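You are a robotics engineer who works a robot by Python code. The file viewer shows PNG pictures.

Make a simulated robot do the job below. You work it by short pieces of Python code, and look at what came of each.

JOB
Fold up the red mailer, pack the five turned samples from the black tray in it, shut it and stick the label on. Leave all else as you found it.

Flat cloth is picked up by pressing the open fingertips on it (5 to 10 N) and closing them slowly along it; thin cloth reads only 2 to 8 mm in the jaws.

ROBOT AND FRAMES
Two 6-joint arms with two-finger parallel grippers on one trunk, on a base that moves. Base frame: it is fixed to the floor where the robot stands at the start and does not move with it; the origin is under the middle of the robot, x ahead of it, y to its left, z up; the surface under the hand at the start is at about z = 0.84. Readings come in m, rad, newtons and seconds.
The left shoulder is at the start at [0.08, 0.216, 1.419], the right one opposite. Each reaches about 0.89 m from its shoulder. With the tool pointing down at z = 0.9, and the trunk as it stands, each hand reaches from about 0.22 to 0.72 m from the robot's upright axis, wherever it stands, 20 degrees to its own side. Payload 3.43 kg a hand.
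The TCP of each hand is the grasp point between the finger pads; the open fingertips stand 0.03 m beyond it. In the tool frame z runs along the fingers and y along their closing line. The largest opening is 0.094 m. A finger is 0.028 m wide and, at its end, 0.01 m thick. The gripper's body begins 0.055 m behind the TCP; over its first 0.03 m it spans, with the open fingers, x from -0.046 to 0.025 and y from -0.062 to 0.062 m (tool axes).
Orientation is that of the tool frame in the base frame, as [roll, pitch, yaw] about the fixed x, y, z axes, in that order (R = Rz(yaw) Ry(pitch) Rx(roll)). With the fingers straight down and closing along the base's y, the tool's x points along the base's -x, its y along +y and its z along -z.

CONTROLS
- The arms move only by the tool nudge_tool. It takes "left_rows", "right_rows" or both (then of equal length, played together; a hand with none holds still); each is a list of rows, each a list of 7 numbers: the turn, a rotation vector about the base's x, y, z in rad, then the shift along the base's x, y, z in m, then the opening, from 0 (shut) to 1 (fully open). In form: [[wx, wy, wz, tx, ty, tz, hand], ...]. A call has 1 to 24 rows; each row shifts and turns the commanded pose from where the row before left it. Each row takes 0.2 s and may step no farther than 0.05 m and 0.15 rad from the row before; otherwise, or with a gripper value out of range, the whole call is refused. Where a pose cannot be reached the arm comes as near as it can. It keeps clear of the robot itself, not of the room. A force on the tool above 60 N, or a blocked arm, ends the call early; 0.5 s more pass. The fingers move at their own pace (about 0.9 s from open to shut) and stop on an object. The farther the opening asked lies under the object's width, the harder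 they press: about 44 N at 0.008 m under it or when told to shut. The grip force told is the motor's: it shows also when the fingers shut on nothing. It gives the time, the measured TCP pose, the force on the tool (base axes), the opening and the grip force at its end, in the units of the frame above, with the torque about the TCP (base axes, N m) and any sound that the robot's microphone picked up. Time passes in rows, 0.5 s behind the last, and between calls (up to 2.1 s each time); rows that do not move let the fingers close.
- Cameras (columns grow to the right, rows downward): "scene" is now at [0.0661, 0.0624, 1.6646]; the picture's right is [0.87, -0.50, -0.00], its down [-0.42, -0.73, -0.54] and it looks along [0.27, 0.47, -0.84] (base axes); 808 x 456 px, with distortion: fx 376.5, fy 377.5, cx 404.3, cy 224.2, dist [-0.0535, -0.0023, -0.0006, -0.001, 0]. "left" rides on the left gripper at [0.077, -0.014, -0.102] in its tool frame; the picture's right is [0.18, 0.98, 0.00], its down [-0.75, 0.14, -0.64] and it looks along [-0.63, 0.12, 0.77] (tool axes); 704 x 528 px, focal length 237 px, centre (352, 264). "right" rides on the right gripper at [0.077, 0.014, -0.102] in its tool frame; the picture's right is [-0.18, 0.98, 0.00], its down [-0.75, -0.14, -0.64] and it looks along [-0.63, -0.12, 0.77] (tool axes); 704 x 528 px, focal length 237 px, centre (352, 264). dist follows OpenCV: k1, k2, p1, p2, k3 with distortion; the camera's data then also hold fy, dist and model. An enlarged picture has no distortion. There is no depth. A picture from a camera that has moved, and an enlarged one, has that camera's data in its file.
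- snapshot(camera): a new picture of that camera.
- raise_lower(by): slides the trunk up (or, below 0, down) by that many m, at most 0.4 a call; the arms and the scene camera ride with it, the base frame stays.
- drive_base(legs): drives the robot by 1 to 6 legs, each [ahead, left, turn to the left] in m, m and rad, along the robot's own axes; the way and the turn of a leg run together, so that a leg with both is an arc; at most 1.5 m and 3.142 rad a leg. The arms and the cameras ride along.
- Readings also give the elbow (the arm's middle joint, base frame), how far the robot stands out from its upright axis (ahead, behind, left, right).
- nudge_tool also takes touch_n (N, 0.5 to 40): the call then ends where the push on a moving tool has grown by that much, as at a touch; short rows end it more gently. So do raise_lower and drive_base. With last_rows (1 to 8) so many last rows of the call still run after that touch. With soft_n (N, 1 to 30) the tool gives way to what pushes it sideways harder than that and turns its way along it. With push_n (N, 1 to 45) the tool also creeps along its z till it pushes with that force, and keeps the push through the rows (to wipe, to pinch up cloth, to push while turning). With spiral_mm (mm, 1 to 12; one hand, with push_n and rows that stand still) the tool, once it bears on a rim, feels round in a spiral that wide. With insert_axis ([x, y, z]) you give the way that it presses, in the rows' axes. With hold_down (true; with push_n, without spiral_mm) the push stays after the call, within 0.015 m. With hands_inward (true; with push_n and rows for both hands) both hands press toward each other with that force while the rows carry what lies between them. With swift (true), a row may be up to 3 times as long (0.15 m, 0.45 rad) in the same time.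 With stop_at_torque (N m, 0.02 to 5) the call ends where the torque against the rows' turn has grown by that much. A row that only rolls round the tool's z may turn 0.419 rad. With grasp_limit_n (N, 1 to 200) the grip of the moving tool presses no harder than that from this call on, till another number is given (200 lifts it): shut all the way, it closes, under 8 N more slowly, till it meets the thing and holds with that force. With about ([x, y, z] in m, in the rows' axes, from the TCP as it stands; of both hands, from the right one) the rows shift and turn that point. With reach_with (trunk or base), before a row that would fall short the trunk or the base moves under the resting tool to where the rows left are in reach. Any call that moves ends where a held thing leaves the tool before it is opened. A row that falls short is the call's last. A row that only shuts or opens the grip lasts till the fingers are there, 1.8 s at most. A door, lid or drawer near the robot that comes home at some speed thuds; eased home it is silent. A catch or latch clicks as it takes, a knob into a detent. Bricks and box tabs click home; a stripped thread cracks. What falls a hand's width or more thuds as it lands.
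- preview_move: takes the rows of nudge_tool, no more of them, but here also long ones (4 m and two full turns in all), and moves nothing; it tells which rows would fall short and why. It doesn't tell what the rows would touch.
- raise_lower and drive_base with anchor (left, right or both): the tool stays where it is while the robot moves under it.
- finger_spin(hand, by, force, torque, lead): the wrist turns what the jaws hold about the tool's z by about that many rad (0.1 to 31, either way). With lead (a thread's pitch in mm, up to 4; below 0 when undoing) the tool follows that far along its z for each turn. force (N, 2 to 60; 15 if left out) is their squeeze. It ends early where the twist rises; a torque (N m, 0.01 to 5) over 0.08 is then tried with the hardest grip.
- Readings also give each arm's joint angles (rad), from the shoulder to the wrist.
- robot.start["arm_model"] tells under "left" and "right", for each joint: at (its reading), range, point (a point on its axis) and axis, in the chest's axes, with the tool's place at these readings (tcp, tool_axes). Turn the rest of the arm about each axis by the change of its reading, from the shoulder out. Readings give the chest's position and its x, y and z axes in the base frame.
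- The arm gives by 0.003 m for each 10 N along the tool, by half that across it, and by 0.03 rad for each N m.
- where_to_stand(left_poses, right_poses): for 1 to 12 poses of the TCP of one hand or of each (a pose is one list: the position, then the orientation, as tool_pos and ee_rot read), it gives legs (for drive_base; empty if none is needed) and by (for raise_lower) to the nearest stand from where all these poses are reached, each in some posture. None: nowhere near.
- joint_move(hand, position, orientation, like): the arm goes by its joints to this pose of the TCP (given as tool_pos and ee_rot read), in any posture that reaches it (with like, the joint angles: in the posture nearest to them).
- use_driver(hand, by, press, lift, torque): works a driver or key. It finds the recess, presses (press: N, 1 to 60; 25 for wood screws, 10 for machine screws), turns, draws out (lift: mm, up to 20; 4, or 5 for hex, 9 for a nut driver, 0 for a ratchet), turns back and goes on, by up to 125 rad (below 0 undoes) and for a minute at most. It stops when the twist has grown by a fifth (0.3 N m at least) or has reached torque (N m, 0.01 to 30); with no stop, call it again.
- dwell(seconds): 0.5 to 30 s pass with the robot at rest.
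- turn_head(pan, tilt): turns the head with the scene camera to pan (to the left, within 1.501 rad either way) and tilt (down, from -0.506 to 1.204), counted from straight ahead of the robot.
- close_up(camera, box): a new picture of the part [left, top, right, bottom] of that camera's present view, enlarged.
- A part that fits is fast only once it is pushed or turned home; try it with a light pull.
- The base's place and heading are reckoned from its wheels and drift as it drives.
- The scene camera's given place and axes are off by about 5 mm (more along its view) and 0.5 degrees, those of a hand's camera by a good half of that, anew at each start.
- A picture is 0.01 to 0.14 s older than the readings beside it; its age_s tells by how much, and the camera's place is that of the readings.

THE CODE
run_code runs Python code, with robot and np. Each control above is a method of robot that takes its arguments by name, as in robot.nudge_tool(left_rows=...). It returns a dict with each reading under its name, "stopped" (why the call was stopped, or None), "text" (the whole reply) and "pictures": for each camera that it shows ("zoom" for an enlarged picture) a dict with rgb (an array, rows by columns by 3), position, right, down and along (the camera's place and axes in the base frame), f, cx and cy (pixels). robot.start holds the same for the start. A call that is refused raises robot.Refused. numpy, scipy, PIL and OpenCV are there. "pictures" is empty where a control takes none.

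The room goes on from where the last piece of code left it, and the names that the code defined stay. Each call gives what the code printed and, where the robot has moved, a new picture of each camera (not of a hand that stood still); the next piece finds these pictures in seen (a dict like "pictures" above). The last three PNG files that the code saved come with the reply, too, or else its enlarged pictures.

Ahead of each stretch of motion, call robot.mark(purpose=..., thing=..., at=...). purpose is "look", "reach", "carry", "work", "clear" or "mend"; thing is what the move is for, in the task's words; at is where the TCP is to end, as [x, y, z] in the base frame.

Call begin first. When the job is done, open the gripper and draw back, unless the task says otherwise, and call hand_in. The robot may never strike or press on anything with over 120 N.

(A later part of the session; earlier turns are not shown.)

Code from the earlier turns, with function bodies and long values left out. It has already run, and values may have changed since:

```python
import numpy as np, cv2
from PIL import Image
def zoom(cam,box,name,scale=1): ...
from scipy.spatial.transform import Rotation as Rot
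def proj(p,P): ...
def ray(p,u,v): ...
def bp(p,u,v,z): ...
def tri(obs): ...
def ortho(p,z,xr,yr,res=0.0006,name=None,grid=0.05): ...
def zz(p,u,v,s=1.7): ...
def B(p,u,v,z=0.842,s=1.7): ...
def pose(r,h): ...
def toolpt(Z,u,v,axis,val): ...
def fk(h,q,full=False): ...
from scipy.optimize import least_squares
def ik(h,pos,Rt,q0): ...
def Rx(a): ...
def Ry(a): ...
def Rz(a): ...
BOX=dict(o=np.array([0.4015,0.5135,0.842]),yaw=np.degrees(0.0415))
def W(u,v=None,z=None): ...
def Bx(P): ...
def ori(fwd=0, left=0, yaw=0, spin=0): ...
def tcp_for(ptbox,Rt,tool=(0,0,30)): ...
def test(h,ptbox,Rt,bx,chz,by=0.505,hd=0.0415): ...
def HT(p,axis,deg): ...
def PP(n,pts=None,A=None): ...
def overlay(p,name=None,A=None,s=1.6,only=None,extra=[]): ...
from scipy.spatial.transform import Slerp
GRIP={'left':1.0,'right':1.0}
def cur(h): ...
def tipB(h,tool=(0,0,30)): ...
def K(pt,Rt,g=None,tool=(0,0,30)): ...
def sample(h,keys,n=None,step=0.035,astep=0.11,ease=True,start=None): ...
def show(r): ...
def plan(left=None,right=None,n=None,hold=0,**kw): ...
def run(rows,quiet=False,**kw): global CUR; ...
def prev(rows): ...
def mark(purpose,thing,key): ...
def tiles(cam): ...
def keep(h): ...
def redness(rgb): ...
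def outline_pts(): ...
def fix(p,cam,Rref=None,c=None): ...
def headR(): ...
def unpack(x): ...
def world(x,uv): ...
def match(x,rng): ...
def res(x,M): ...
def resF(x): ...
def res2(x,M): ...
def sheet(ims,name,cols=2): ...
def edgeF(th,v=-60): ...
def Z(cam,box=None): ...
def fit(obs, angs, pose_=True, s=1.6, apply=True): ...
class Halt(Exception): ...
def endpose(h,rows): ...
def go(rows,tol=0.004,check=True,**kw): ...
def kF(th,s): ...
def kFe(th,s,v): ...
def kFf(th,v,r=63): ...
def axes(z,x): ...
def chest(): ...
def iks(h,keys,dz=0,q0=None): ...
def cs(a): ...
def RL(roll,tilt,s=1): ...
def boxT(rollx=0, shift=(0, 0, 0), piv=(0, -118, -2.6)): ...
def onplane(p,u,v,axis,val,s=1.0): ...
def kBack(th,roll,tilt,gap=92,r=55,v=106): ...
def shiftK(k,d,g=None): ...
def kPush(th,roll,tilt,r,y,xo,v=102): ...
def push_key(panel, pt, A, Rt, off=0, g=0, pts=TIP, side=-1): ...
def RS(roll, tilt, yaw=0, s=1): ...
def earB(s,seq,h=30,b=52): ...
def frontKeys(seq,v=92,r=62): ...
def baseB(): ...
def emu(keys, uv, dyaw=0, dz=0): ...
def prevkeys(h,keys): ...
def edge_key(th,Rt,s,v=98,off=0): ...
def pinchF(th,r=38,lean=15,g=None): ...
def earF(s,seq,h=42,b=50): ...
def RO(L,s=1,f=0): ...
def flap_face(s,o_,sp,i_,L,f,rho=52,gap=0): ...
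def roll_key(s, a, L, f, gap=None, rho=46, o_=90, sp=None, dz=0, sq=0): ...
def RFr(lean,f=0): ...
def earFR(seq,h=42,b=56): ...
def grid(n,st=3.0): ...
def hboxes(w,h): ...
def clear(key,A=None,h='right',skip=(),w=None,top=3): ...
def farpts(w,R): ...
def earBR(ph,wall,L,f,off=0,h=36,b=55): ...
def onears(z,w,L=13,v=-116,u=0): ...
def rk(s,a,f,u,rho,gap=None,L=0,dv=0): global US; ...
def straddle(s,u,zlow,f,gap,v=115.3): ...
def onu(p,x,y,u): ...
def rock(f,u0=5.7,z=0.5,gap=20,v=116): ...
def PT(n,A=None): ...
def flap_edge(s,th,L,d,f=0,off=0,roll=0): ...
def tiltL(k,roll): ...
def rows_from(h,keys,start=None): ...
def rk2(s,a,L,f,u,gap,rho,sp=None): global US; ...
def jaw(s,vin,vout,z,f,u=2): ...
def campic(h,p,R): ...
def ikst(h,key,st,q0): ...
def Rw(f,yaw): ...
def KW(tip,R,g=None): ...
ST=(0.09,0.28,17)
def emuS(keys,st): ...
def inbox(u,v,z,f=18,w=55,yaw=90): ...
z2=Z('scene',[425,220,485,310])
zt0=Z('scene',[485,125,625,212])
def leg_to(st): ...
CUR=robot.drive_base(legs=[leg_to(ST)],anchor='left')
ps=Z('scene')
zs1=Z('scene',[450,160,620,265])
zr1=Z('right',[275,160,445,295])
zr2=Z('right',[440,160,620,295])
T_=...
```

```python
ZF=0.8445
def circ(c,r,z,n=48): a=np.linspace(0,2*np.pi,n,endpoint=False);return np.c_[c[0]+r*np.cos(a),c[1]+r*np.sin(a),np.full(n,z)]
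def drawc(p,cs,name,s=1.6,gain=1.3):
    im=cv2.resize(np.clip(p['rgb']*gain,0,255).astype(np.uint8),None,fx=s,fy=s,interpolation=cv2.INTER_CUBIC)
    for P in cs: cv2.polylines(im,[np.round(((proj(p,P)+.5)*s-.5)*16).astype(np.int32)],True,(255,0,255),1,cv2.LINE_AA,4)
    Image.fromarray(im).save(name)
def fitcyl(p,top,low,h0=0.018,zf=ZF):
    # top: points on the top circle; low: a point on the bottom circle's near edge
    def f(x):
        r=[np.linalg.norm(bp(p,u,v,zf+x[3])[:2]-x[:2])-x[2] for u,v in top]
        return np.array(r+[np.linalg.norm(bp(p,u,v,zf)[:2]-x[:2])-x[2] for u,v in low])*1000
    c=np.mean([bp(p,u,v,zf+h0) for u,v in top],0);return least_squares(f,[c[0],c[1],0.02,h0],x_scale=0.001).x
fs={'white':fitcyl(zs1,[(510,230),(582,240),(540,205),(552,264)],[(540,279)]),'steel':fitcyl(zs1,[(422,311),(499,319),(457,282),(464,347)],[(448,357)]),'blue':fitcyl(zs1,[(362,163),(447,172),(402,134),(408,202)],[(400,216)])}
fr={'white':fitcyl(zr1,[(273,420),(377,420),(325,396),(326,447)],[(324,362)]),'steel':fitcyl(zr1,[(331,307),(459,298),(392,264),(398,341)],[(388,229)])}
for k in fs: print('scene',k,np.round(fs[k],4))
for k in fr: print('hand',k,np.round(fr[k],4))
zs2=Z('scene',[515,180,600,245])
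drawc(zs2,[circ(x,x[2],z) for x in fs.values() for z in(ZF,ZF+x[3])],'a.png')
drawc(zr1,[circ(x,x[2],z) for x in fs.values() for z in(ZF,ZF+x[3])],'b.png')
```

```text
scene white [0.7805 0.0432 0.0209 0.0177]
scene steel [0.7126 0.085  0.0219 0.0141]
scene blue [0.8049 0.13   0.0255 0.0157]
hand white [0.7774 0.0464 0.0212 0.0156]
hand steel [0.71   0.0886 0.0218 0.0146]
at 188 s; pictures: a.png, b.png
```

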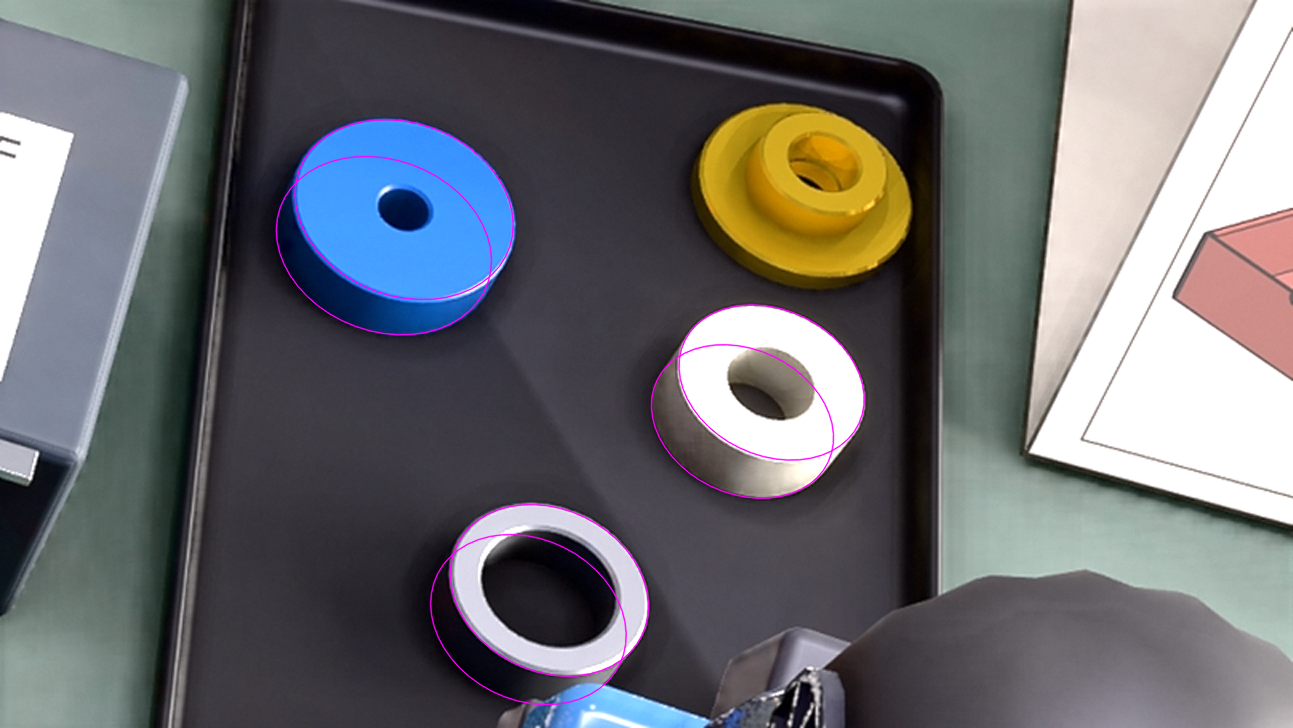

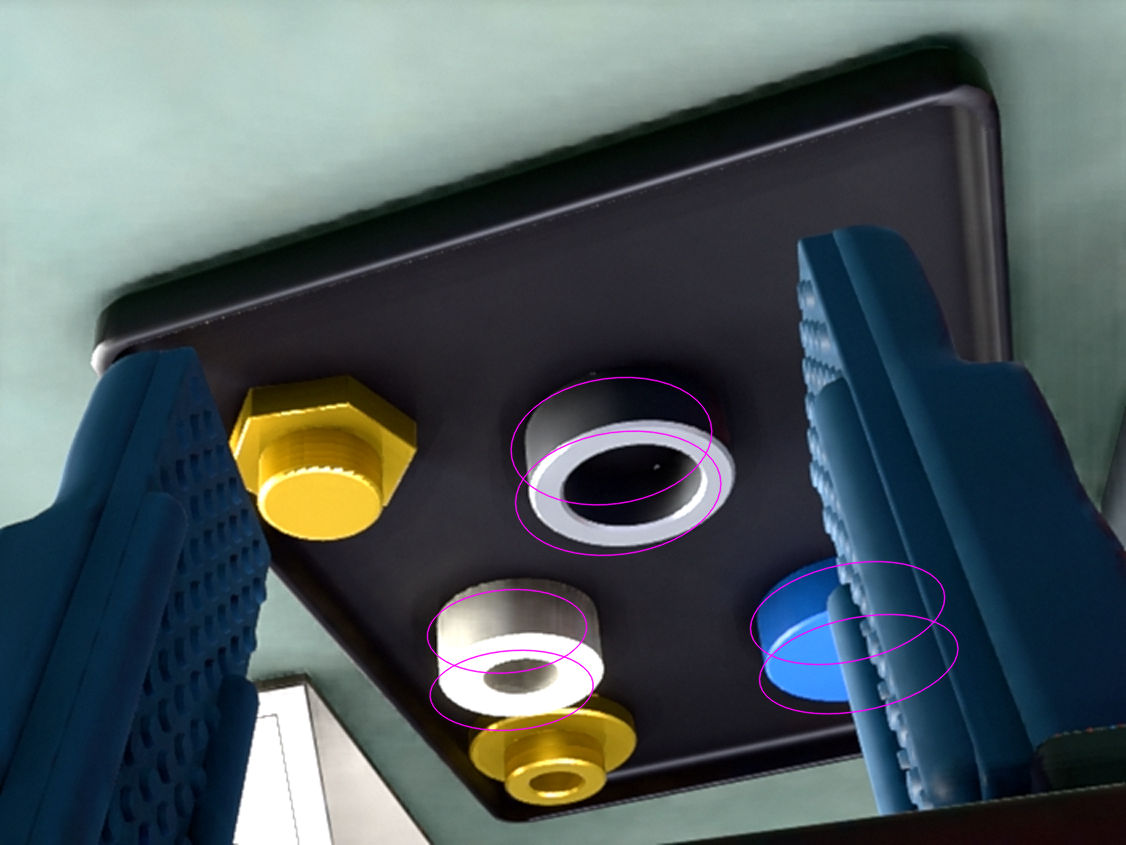

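```python
BOX['o']=BOX['o']+Rz(BOX['yaw'])@np.array([-1.6,0.8,0])/1000
def graspK(c,zlow,f,yaw,w,dz=0,d=0.003):
    R=Rw(f,yaw);fw=Rz(yaw)@[1,0,0]
    tip=np.array([c[0],c[1],zlow+0.014*np.sin(np.radians(f))+dz])+fw*d
    return KW(tip,R,w/93.9)
def above(k,h,back=0.0):
    z=k[1][:,2];hz=np.array([z[0],z[1],0]);hz/=max(np.linalg.norm(hz),1e-6)
    return (k[0]+[0,0,h]-hz*back,k[1],k[2])
S={'steel':dict(c=np.array([0.7115,0.0868]),D=44,f=16,yaw=-3,z=0.8475,to=(24,38)),
   'blue':dict(c=np.array([0.8035,0.1315]),D=51,f=15,yaw=-3,z=0.8475,to=(24,-16)),
   'white':dict(c=np.array([0.779,0.0448]),D=42,f=12,yaw=-3,z=0.848,to=(24,-69))}
s=S['steel'];kg=graspK(s['c'],s['z'],s['f'],s['yaw'],s['D']+17);kp=above(kg,0.035,0.008)
mark('reach','steel ring sample',kg)
go(plan(right=[above(kg,0.075,0.045),kp],n=6))
zr=Z('right',[230,110,470,290])
drawc(zr,[circ(s['c'],0.022,z) for z in(ZF,ZF+0.014)],'a.png')
```

```text
t=189.4 stopped=None
left tip [ 1.230e+01  1.162e+02 -1.000e-01] F [-0.3 -0.5  1. ] T [0.0, -0.01, -0.1] open 0.0130 grip 26.8
right tip [ 254.3 -487.6   41.9] F [-0.9 -0.1 -0.5] T [-0.02, 0.02, -0.03] open 0.0603 grip 0.2
right joints allow a turn about the tool's z of: [2.967, -2.967]
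chest z 1.438
at 189 s; pictures: scene, right, a.png
```

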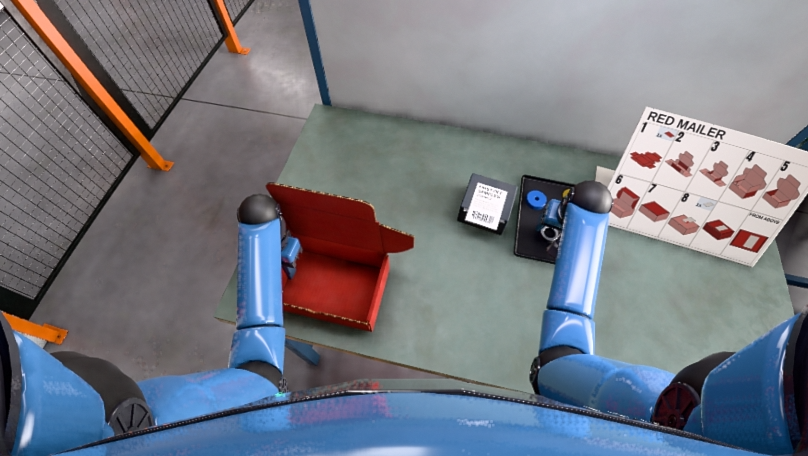

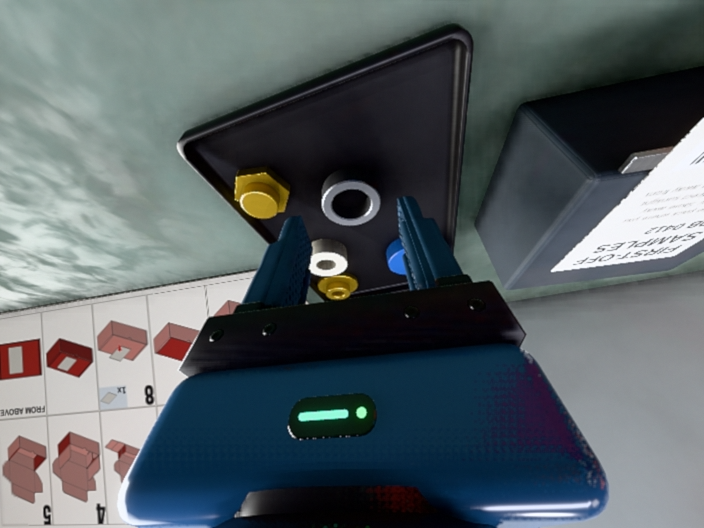

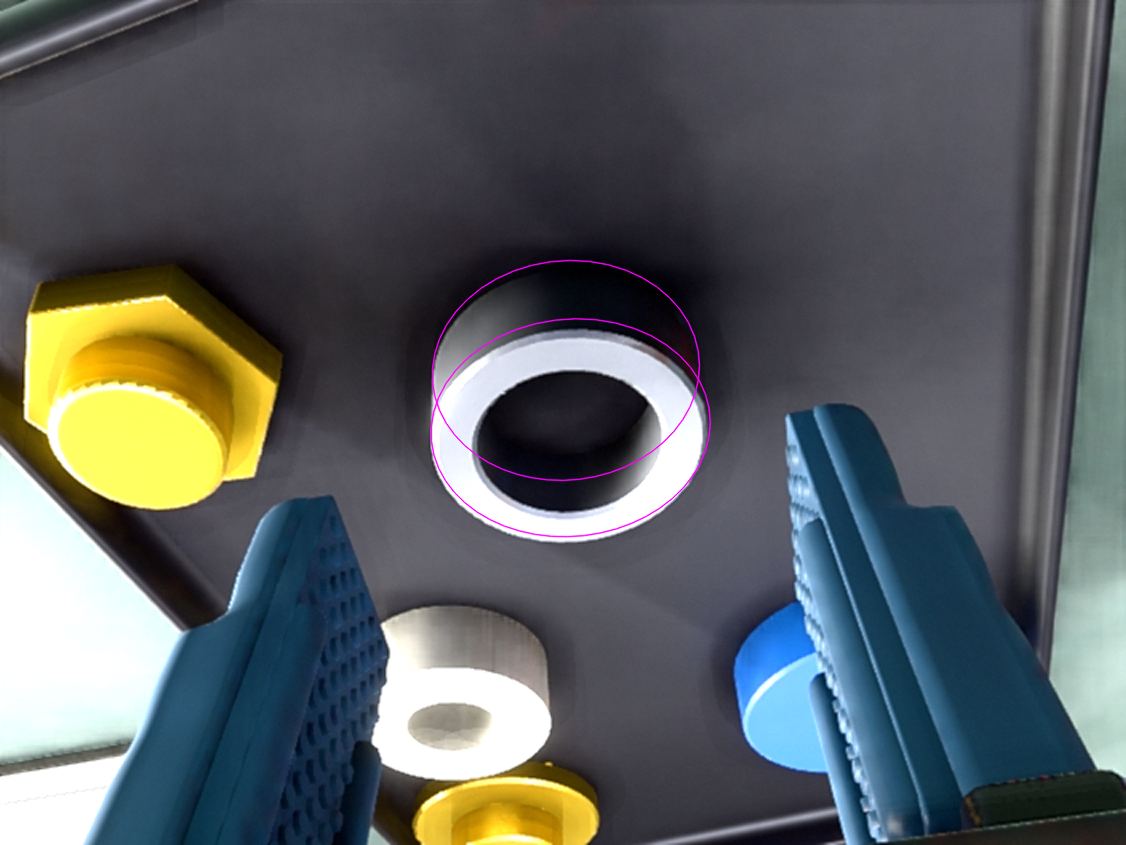

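```python
zrA=zr
print('hex',tri([(zr,137/1.6,446/1.6),(zr1,199,315)]),'steel',tri([(zr,567/1.6,440/1.6),(zr1,395,302.5)]))
s['c']=np.array([0.712,0.0868]);kg=graspK(s['c'],s['z'],s['f'],s['yaw'],56)
rr=plan(right=[kg],n=3)
for r_ in rr['right_rows']: r_[6]=56/93.9
go(rr,touch_n=6)
r=run({'right_rows':[[0,0,0,0,0,0,30/93.9]]},grasp_limit_n=25)
zr=Z('right',[270,130,430,290]);Image.fromarray(zr['rgb']).save('a.png')
def carryK(s,dz=1.0):
    zl=(s['z']-0.844)*1000+dz;f=s['f'];u,v=s['to'];yaw=s.get('byaw',82)
    R=ori(f,0,yaw);fw=Rz(yaw)@[1,0,0]
    kd=K((u+3*fw[0],v+3*fw[1],zl+14*np.sin(np.radians(f))),R,None)
    kg=graspK(s['c'],s['z'],f,s['yaw'],0);kg=(kg[0],kg[1],None)
    a=above(kg,0.035,0.004);b=KW((kg[0][0]-0.05,kg[0][1]+0.02,0.945),Rw(f+3,s['yaw']+8))
    c=KW((0.575,0.235,0.962),Rw(f+5,30));d=K((12,-190,115),ori(f+5,0,58));e=K((u-4,min(v-25,-70) if v>-45 else v-14,102),ori(f+2,0,yaw-6));g=above(kd,0.05,0.003)
    return [a,b,c,d,e,g,kd]
def chk(h,rows,A=None,w=None):
    p,R=cur(h);worst=[]
    for i,r_ in enumerate(rows):
        p=p+r_[3:6];R=Rot.from_rotvec(r_[:3]).as_matrix()@R
        worst.append((i,)+clear((p,R,r_[6]),A,h,w=w,top=1)[0])
    return [x for x in worst if x[1]<14]
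kc=carryK(s);rows=plan(right=kc,n=22);prev(rows);print(chk('right',rows['right_rows'],w=44))
print(np.round(np.linalg.norm(np.array(rows['right_rows'])[:,3:6],axis=1)*1000),np.round(np.linalg.norm(np.array(rows['right_rows'])[:,:3],axis=1),2))
```

```text
hex (array([0.69196988, 0.02441232, 0.86059536]), [0.0011292004682818097, 0.0011292004682817893]) steel (array([0.71447083, 0.08698422, 0.85509909]), [0.0013029889460002728, 0.0013029889460002637])
t=191.3 stopped=None
left tip [ 1.220e+01  1.162e+02 -1.000e-01] F [-0.7 -0.5  0.6] T [0.01, -0.03, -0.01] open 0.0130 grip 27.9
right tip [ 263.6 -485.7    9. ] F [ 0.4 -0.2 -0.2] T [-0.02, 0.0, 0.02] open 0.0563 grip 0.0
right joints allow a turn about the tool's z of: [2.967, -2.967]
chest z 1.438
t=193.3 stopped=None
left tip [ 1.220e+01  1.162e+02 -1.000e-01] F [ 1.3 -1.1  1.8] T [0.02, -0.08, 0.01] open 0.0130 grip 27.6
right tip [ 264.2 -487.7    7.9] F [-0.5 -0.2  0.1] T [0.0, -0.02, 0.04] open 0.0432 grip 21.7
right joints allow a turn about the tool's z of: [2.967, -2.967]
chest z 1.438
22 rows: every row is in reach
[(15, 11.4, 'lid', 'body'), (16, 9.7, 'lid', 'body'), (17, 8.7, 'lid', 'body'), (18, 8.1, 'lid', 'body'), (19, 8.2, 'lid', 'body'), (20, 9.2, 'lid', 'body'), (21, 4.5, 'base', 'f+tip')]
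[23. 21. 27. 30. 25. 29. 39. 44. 44. 48. 51. 44. 36. 41. 42. 37. 40. 36.
 25. 16. 21. 25.] [0.01 0.02 0.04 0.05 0.06 0.1  0.11 0.12 0.13 0.14 0.14 0.14 0.13 0.11
 0.1  0.08 0.03 0.03 0.03 0.02 0.   0.  ]
at 193 s; pictures: scene, right, a.png
```

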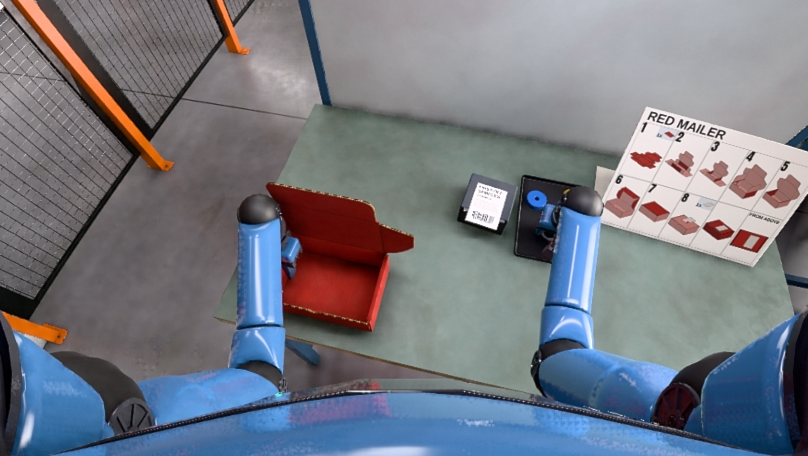

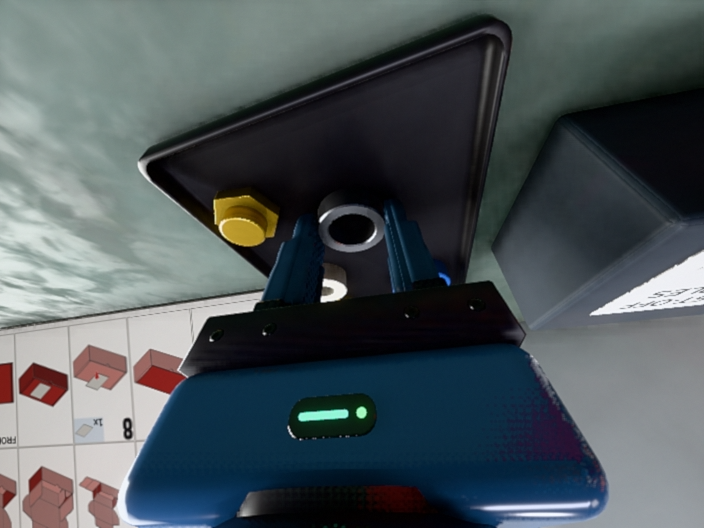

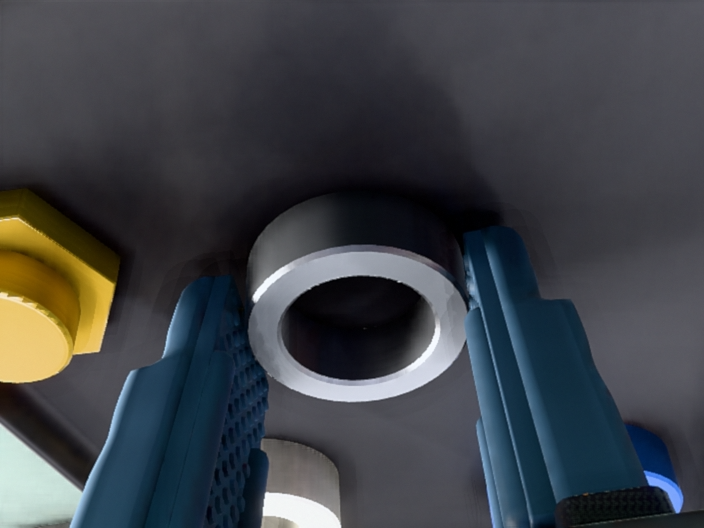

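```python
def flow(h,keys,vmax=0.046,wmax=0.135,head=(0.3,0.65),tail=(0.55,0.27,0.09),start=None):
    # even pace along the spline, easing in and out
    p0,R0=cur(h) if start is None else start
    fine=sample(h,keys,n=240,ease=False,start=(p0,R0));F=np.array(fine)
    cost=np.r_[0,np.cumsum(np.maximum(np.linalg.norm(F[:,3:6],axis=1)/vmax,np.linalg.norm(F[:,:3],axis=1)/wmax)+1e-6)]
    P=np.vstack([p0,p0+np.cumsum(F[:,3:6],0)]);Rs=[R0]
    for f_ in F: Rs.append(Rot.from_rotvec(f_[:3]).as_matrix()@Rs[-1])
    G=np.r_[GRIP[h],F[:,6]];m=max(0,int(np.ceil(cost[-1]-sum(head)-sum(tail))))
    w=np.array(list(head)+[1]*m+list(tail));x=np.cumsum(w)/w.sum()*cost[-1];x=np.clip(x,0,cost[-1])
    sl=Slerp(cost,Rot.from_matrix(Rs))
    ks=[(np.array([np.interp(a,cost,P[:,j]) for j in range(3)]),sl(a).as_matrix(),float(np.interp(a,cost,G))) for a in x]
    return rows_from(h,ks,start=(p0,R0))
rr_=flow('right',kc);print(len(rr_),np.round(np.linalg.norm(np.array(rr_)[:,3:6],axis=1)*1000))
mark('carry','steel ring sample',kc[-1])
go({'right_rows':rr_})
zr=Z('right',[200,60,500,300]);overlay(zr,'a.png')
```

```text
20 [14. 29. 45. 42. 42. 45. 45. 45. 45. 45. 39. 40. 45. 45. 45. 45. 42. 25.
 12.  4.]
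t=197.5 stopped=None
left tip [ 1.230e+01  1.162e+02 -1.000e-01] F [-0.3 -1.9  0.5] T [-0.04, -0.08, -0.01] open 0.0130 grip 27.4
right tip [24.2 41.9  8. ] F [ 0.6 -0.3 -0.4] T [0.03, 0.01, 0.0] open 0.0432 grip 21.7
right joints allow a turn about the tool's z of: [2.443, -2.618]
chest z 1.438
at 198 s; pictures: scene, right, a.png
```

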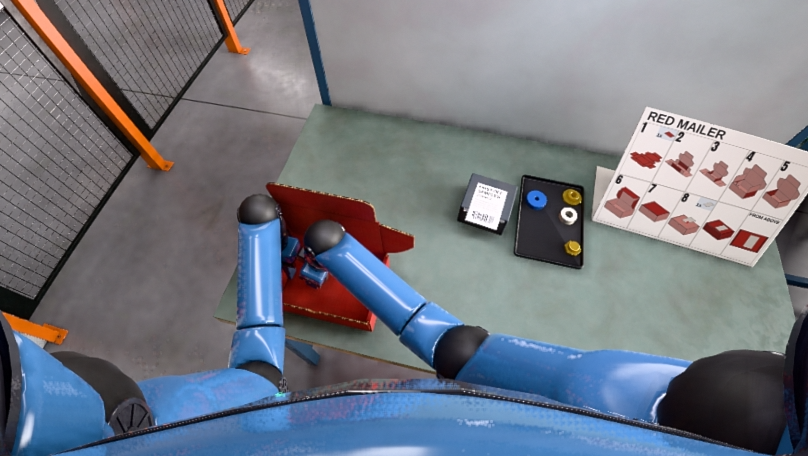

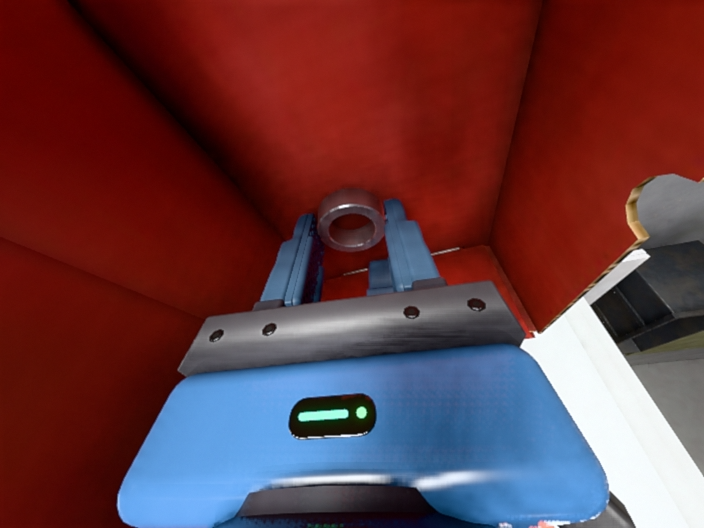

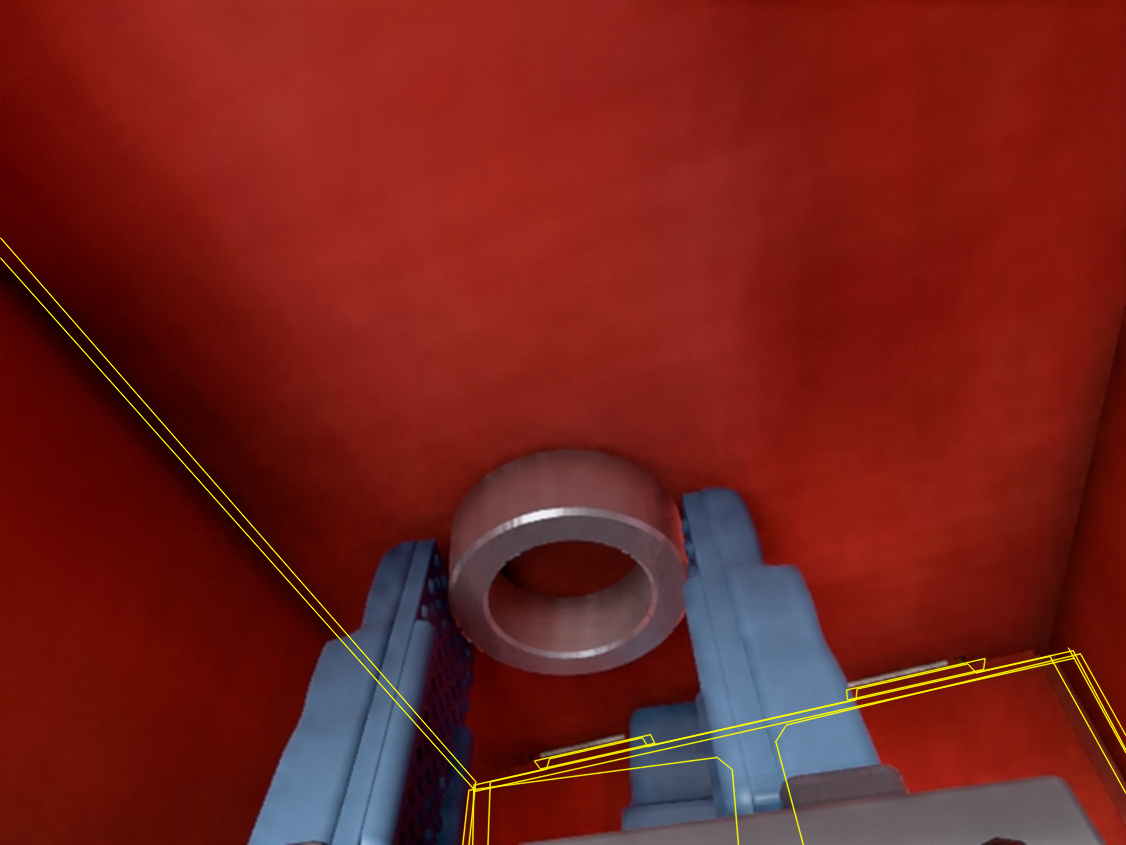

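```python
zs3=Z('scene',[515,180,615,270])
ortho(zs3,0.852,(0.62,0.89),(-0.02,0.19),res=0.0003,name='b.png')
def backK(s0,s1):
    kc=carryK(s0);kg=graspK(s1['c'],s1['z'],s1['f'],s1['yaw'],s1['D']+s1.get('ap',15));g0=(s0['D']+9)/93.9;g1=kg[2]
    f=s1['f'];b=KW((kg[0][0]-0.055,kg[0][1]+0.012,0.94),Rw(f+2,s1['yaw']+6),g1);c=KW((0.585,0.215,0.96),Rw(f+5,28),g1)
    return [(kc[5][0],kc[5][1],g0),(kc[4][0],kc[4][1],g0),(kc[3][0],kc[3][1],g0),c,b,above(kg,0.032,0.008)],g0,kg
kb,g0,kg=backK(S['steel'],S['blue'])
GRIP['right']=g0
rr_=[[0,0,0,0,0,0,g0]]+flow('right',kb,head=(0.35,0.7),tail=(0.6,0.25));print(len(rr_),chk('right',rr_))
mark('reach','blue disc sample',kg)
go({'right_rows':rr_})
s=S['blue'];zr=Z('right',[230,110,470,290])
drawc(zr,[circ(s['c'],0.0255,z) for z in(ZF,ZF+0.0157)],'a.png')
```

```text
20 [(0, 4.1, 'base', 'f-tip'), (1, 9.6, 'lid', 'body'), (2, 8.2, 'lid', 'body'), (3, 8.8, 'lid', 'body'), (4, 10.1, 'lid', 'body'), (5, 12.7, 'lid', 'body')]
t=202.4 stopped=None
left tip [ 1.240e+01  1.162e+02 -1.000e-01] F [-0.5 -0.8  0.8] T [-0.02, -0.06, -0.09] open 0.0130 grip 27.8
right tip [ 347.4 -450.4   38.8] F [0.3 0.4 0.1] T [-0.05, -0.06, 0.0] open 0.0662 grip 0.0
right joints allow a turn about the tool's z of: [2.793, -3.142]
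chest z 1.438
at 202 s; pictures: scene, right, b.png, a.png
```

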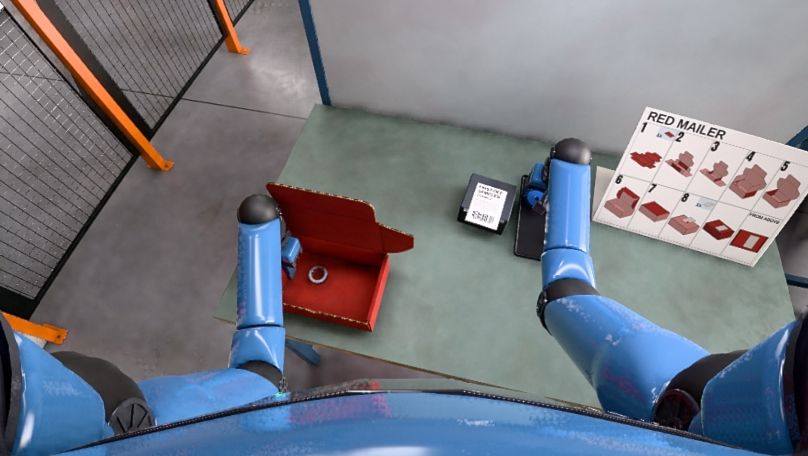

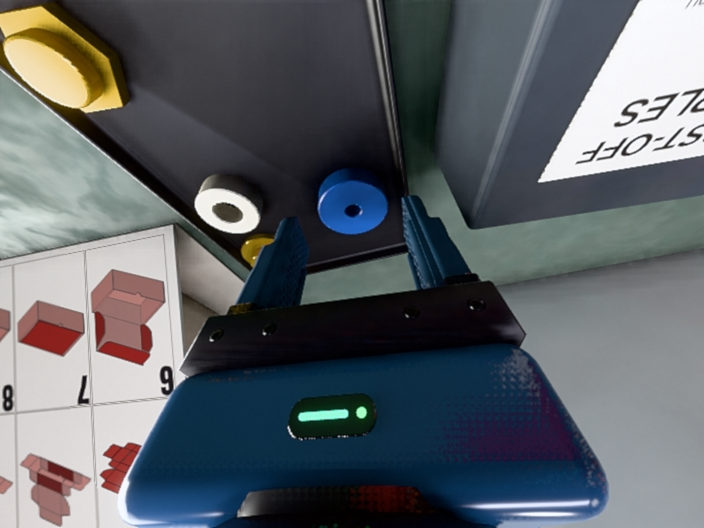

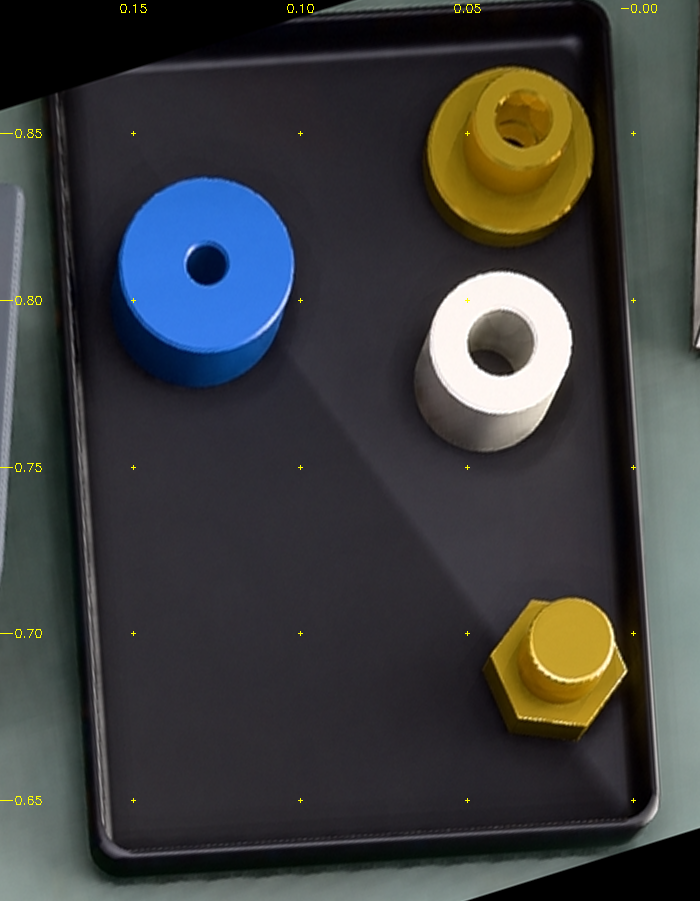

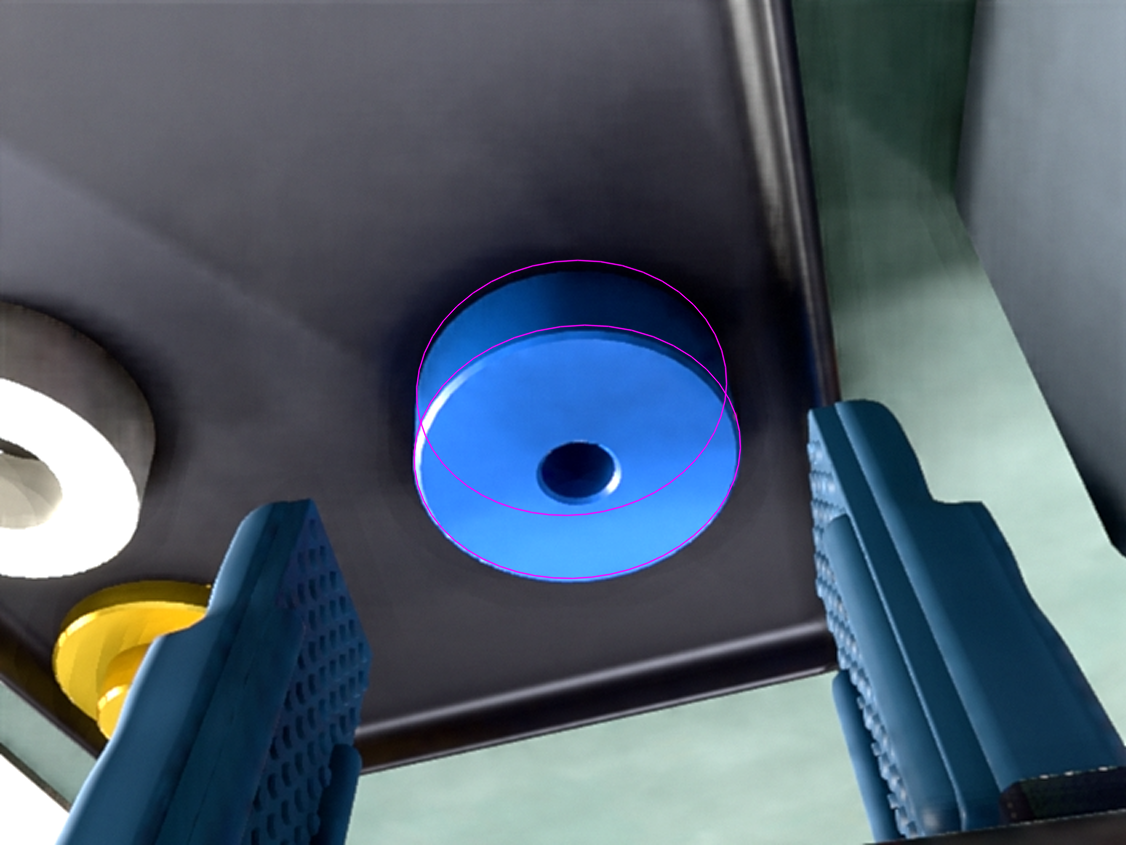

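```python
zq=Z('right',[370,130,440,260]);Image.fromarray(np.clip(zq['rgb']*1.7,0,255).astype(np.uint8)).save('a.png')
p,R=cur('right');w=CUR['right_opening']
def toolpt(x,y,z): return p+R@np.array([x,y,z])/1000
print('tips px',np.round(proj(zr,np.array([toolpt(14,33.1,30),toolpt(14,41.6,30),toolpt(14,-33.1,30),toolpt(14,-41.6,30)]))*1.6))
for z in(0.854,0.857):
    print(z,[np.round(bp(zr,x/1.6,y/1.6,z)[:2],4) for x,y in[(793,0),(812,200),(838,400),(775,0),(800,220),(820,400)]])
ortho(zr,0.856,(0.75,0.88),(0.08,0.20),res=0.00018,name='b.png',grid=0.02)
zs4=Z('scene',[500,170,560,230]);Image.fromarray(np.clip(zs4['rgb']*1.5,0,255).astype(np.uint8)).save('c.png')
```

```text
tips px [[793. 406.]
 [860. 394.]
 [304. 493.]
 [244. 503.]]
0.854 [array([0.7478, 0.1702]), array([0.7728, 0.171 ]), array([0.8072, 0.1732]), array([0.7473, 0.1682]), array([0.7752, 0.1693]), array([0.8064, 0.1704])]
0.857 [array([0.7465, 0.1698]), array([0.7709, 0.1706]), array([0.8046, 0.1727]), array([0.746 , 0.1678]), array([0.7733, 0.1689]), array([0.8038, 0.17  ])]
at 202 s; pictures: a.png, b.png, c.png
```

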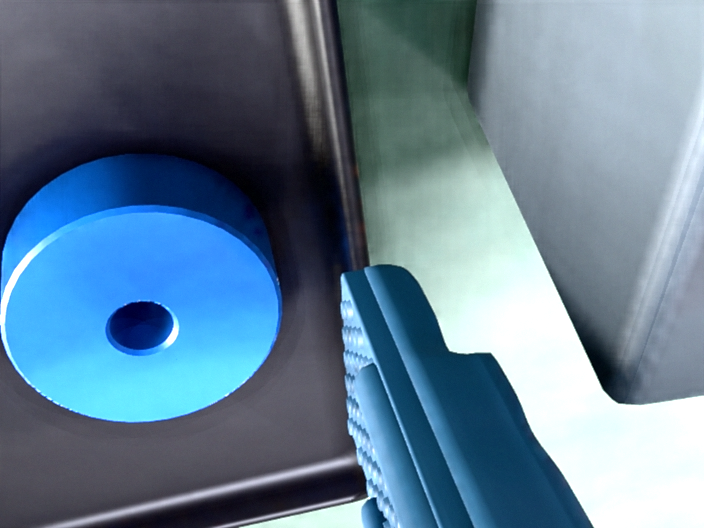

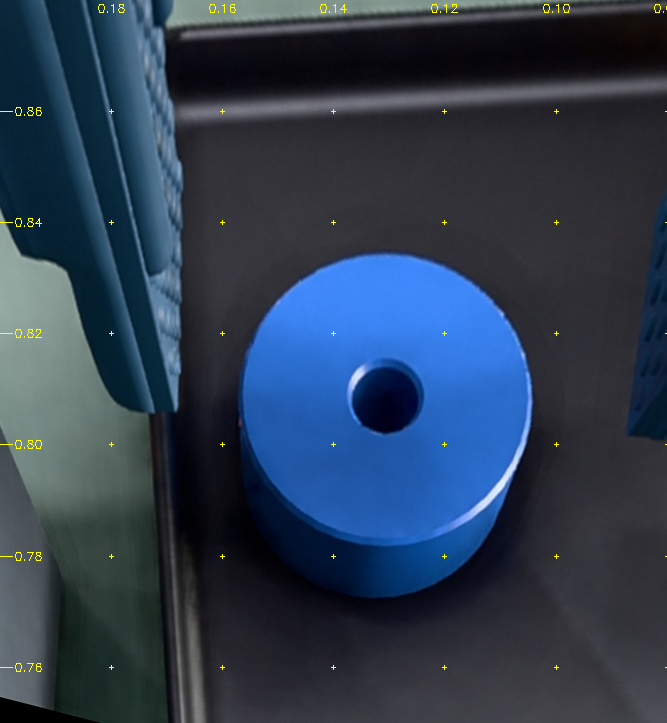

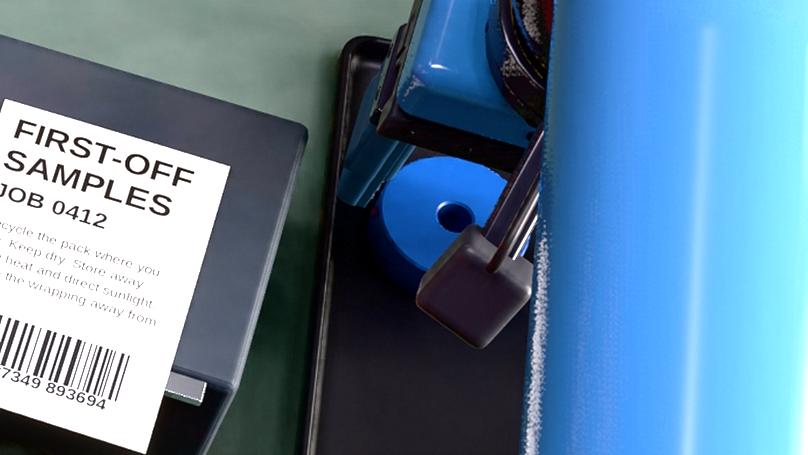

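```python
s['c']=np.array([0.8045,0.1285]);s['yaw']=3.5;s['z']=0.848
kg=graspK(s['c'],s['z'],s['f'],s['yaw'],57)
rr=plan(right=[above(kg,0.017,0.002),kg],n=4)
for r_ in rr['right_rows']: r_[6]=57/93.9
go(rr,touch_n=5)
r=run({'right_rows':[[0,0,0,0,0,0,38/93.9]]},grasp_limit_n=25)
zr=Z('right',[270,130,430,290]);Image.fromarray(zr['rgb']).save('a.png')
kc=carryK(s);kc[1]=KW((0.745,0.125,0.95),Rw(18,8));kc[2]=KW((0.60,0.215,0.968),Rw(20,28))
rr_=flow('right',kc);prev({'right_rows':rr_});print(chk('right',rr_,w=51))
```

```text
t=204.2 stopped=None
left tip [ 1.230e+01  1.162e+02 -1.000e-01] F [0.  0.2 0.7] T [-0.02, -0.1, -0.03] open 0.0130 grip 27.9
right tip [ 359.9 -448.9    7.5] F [ 0.1 -0.   0.1] T [-0.01, 0.01, 0.03] open 0.0570 grip 0.0
right joints allow a turn about the tool's z of: [2.967, -2.967]
chest z 1.438
t=205.2 stopped=None
left tip [ 1.230e+01  1.162e+02 -1.000e-01] F [ 0.1 -0.9  1.1] T [-0.07, -0.04, -0.03] open 0.0130 grip 27.4
right tip [ 360.2 -448.8    7.2] F [-1.1 -0.4  0.9] T [-0.02, 0.03, 0.03] open 0.0511 grip 21.9
right joints allow a turn about the tool's z of: [2.967, -2.967]
chest z 1.438
20 rows: every row is in reach
[(14, 12.2, 'lid', 'body'), (15, 9.1, 'lid', 'body'), (16, 8.0, 'lid', 'body'), (17, 9.1, 'lid', 'body'), (18, 9.1, 'base', 'f-tip'), (19, 5.0, 'base', 'f-tip')]
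at 205 s; pictures: scene, right, a.png
```

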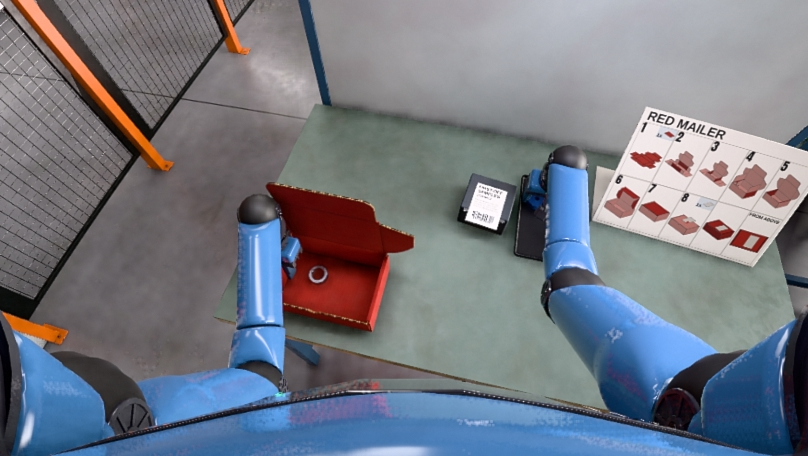

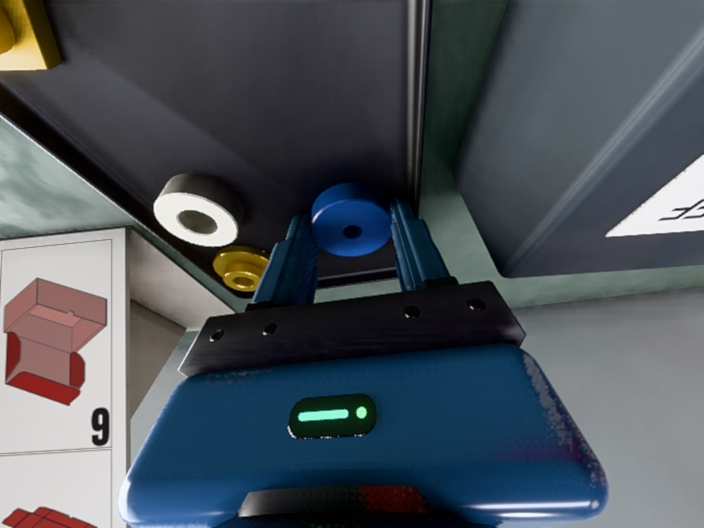

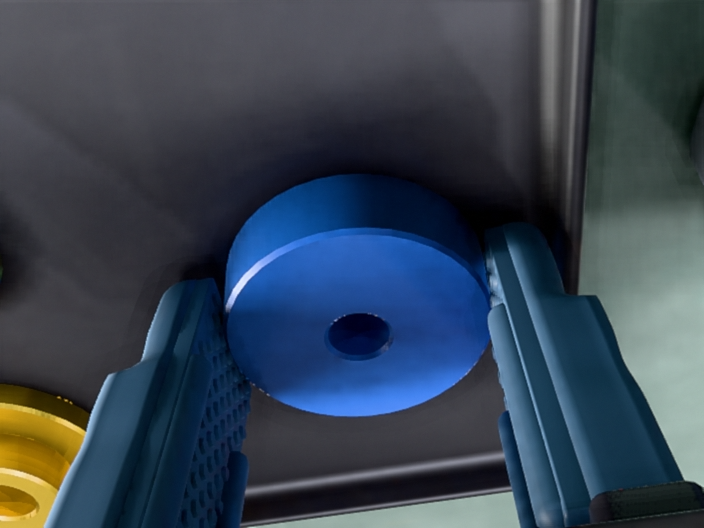

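```python
zb=Z('scene',[270,230,400,340]);print('steel at',onplane(zs_:=Z('scene'),318,273.5,2,14))
mark('carry','blue disc sample',kc[-1])
go({'right_rows':rr_})
S['white'].update(c=np.array([0.780,0.043]),yaw=3,ap=12)
assert abs(CUR['right_opening']-0.051)<0.002 and CUR['right_force'][2]<8
kb,g0,kg=backK(S['blue'],S['white']);GRIP['right']=g0
rr_=[[0,0,0,0,0,0,g0]]+flow('right',kb,head=(0.35,0.7),tail=(0.6,0.25));print(len(rr_),chk('right',rr_))
mark('reach','white ring sample',kg)
go({'right_rows':rr_})
s=S['white'];zr=Z('right',[230,110,470,290])
drawc(zr,[circ(s['c']+[0,0.0017],0.021,z) for z in(ZF,ZF+0.017)],'a.png')
ortho(zr,0.856,(0.73,0.88),(-0.02,0.10),res=0.0002,name='b.png',grid=0.02)
zb=Z('scene',[270,230,400,340]);overlay(zb,'c.png')
```

```text
steel at [22.7 38.2 14. ]
t=209.4 stopped=None
left tip [ 1.230e+01  1.163e+02 -1.000e-01] F [0. 0. 1.] T [0.03, -0.23, -0.08] open 0.0130 grip 27.5
right tip [ 24.3 -14.5   9.7] F [ 0.8 -0.2  1.7] T [0.02, 0.03, -0.02] open 0.0511 grip 21.6
right joints allow a turn about the tool's z of: [3.316, -2.443]
chest z 1.438
20 [(0, 6.0, 'base', 'f+tip'), (1, 9.4, 'lid', 'body'), (2, 7.8, 'lid', 'body'), (3, 9.3, 'lid', 'body'), (4, 12.7, 'lid', 'body')]
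t=214.2 stopped=None
left tip [ 1.260e+01  1.162e+02 -1.000e-01] F [ 0.1 -0.6  1.1] T [0.01, -0.13, -0.1] open 0.0130 grip 27.3
right tip [ 320.3 -536.8   39.3] F [-0.9 -0.2 -0.1] T [0.02, 0.0, 0.0] open 0.0537 grip 0.1
right joints allow a turn about the tool's z of: [3.142, -2.793]
chest z 1.438
at 214 s; pictures: scene, right, a.png, b.png, c.png
```

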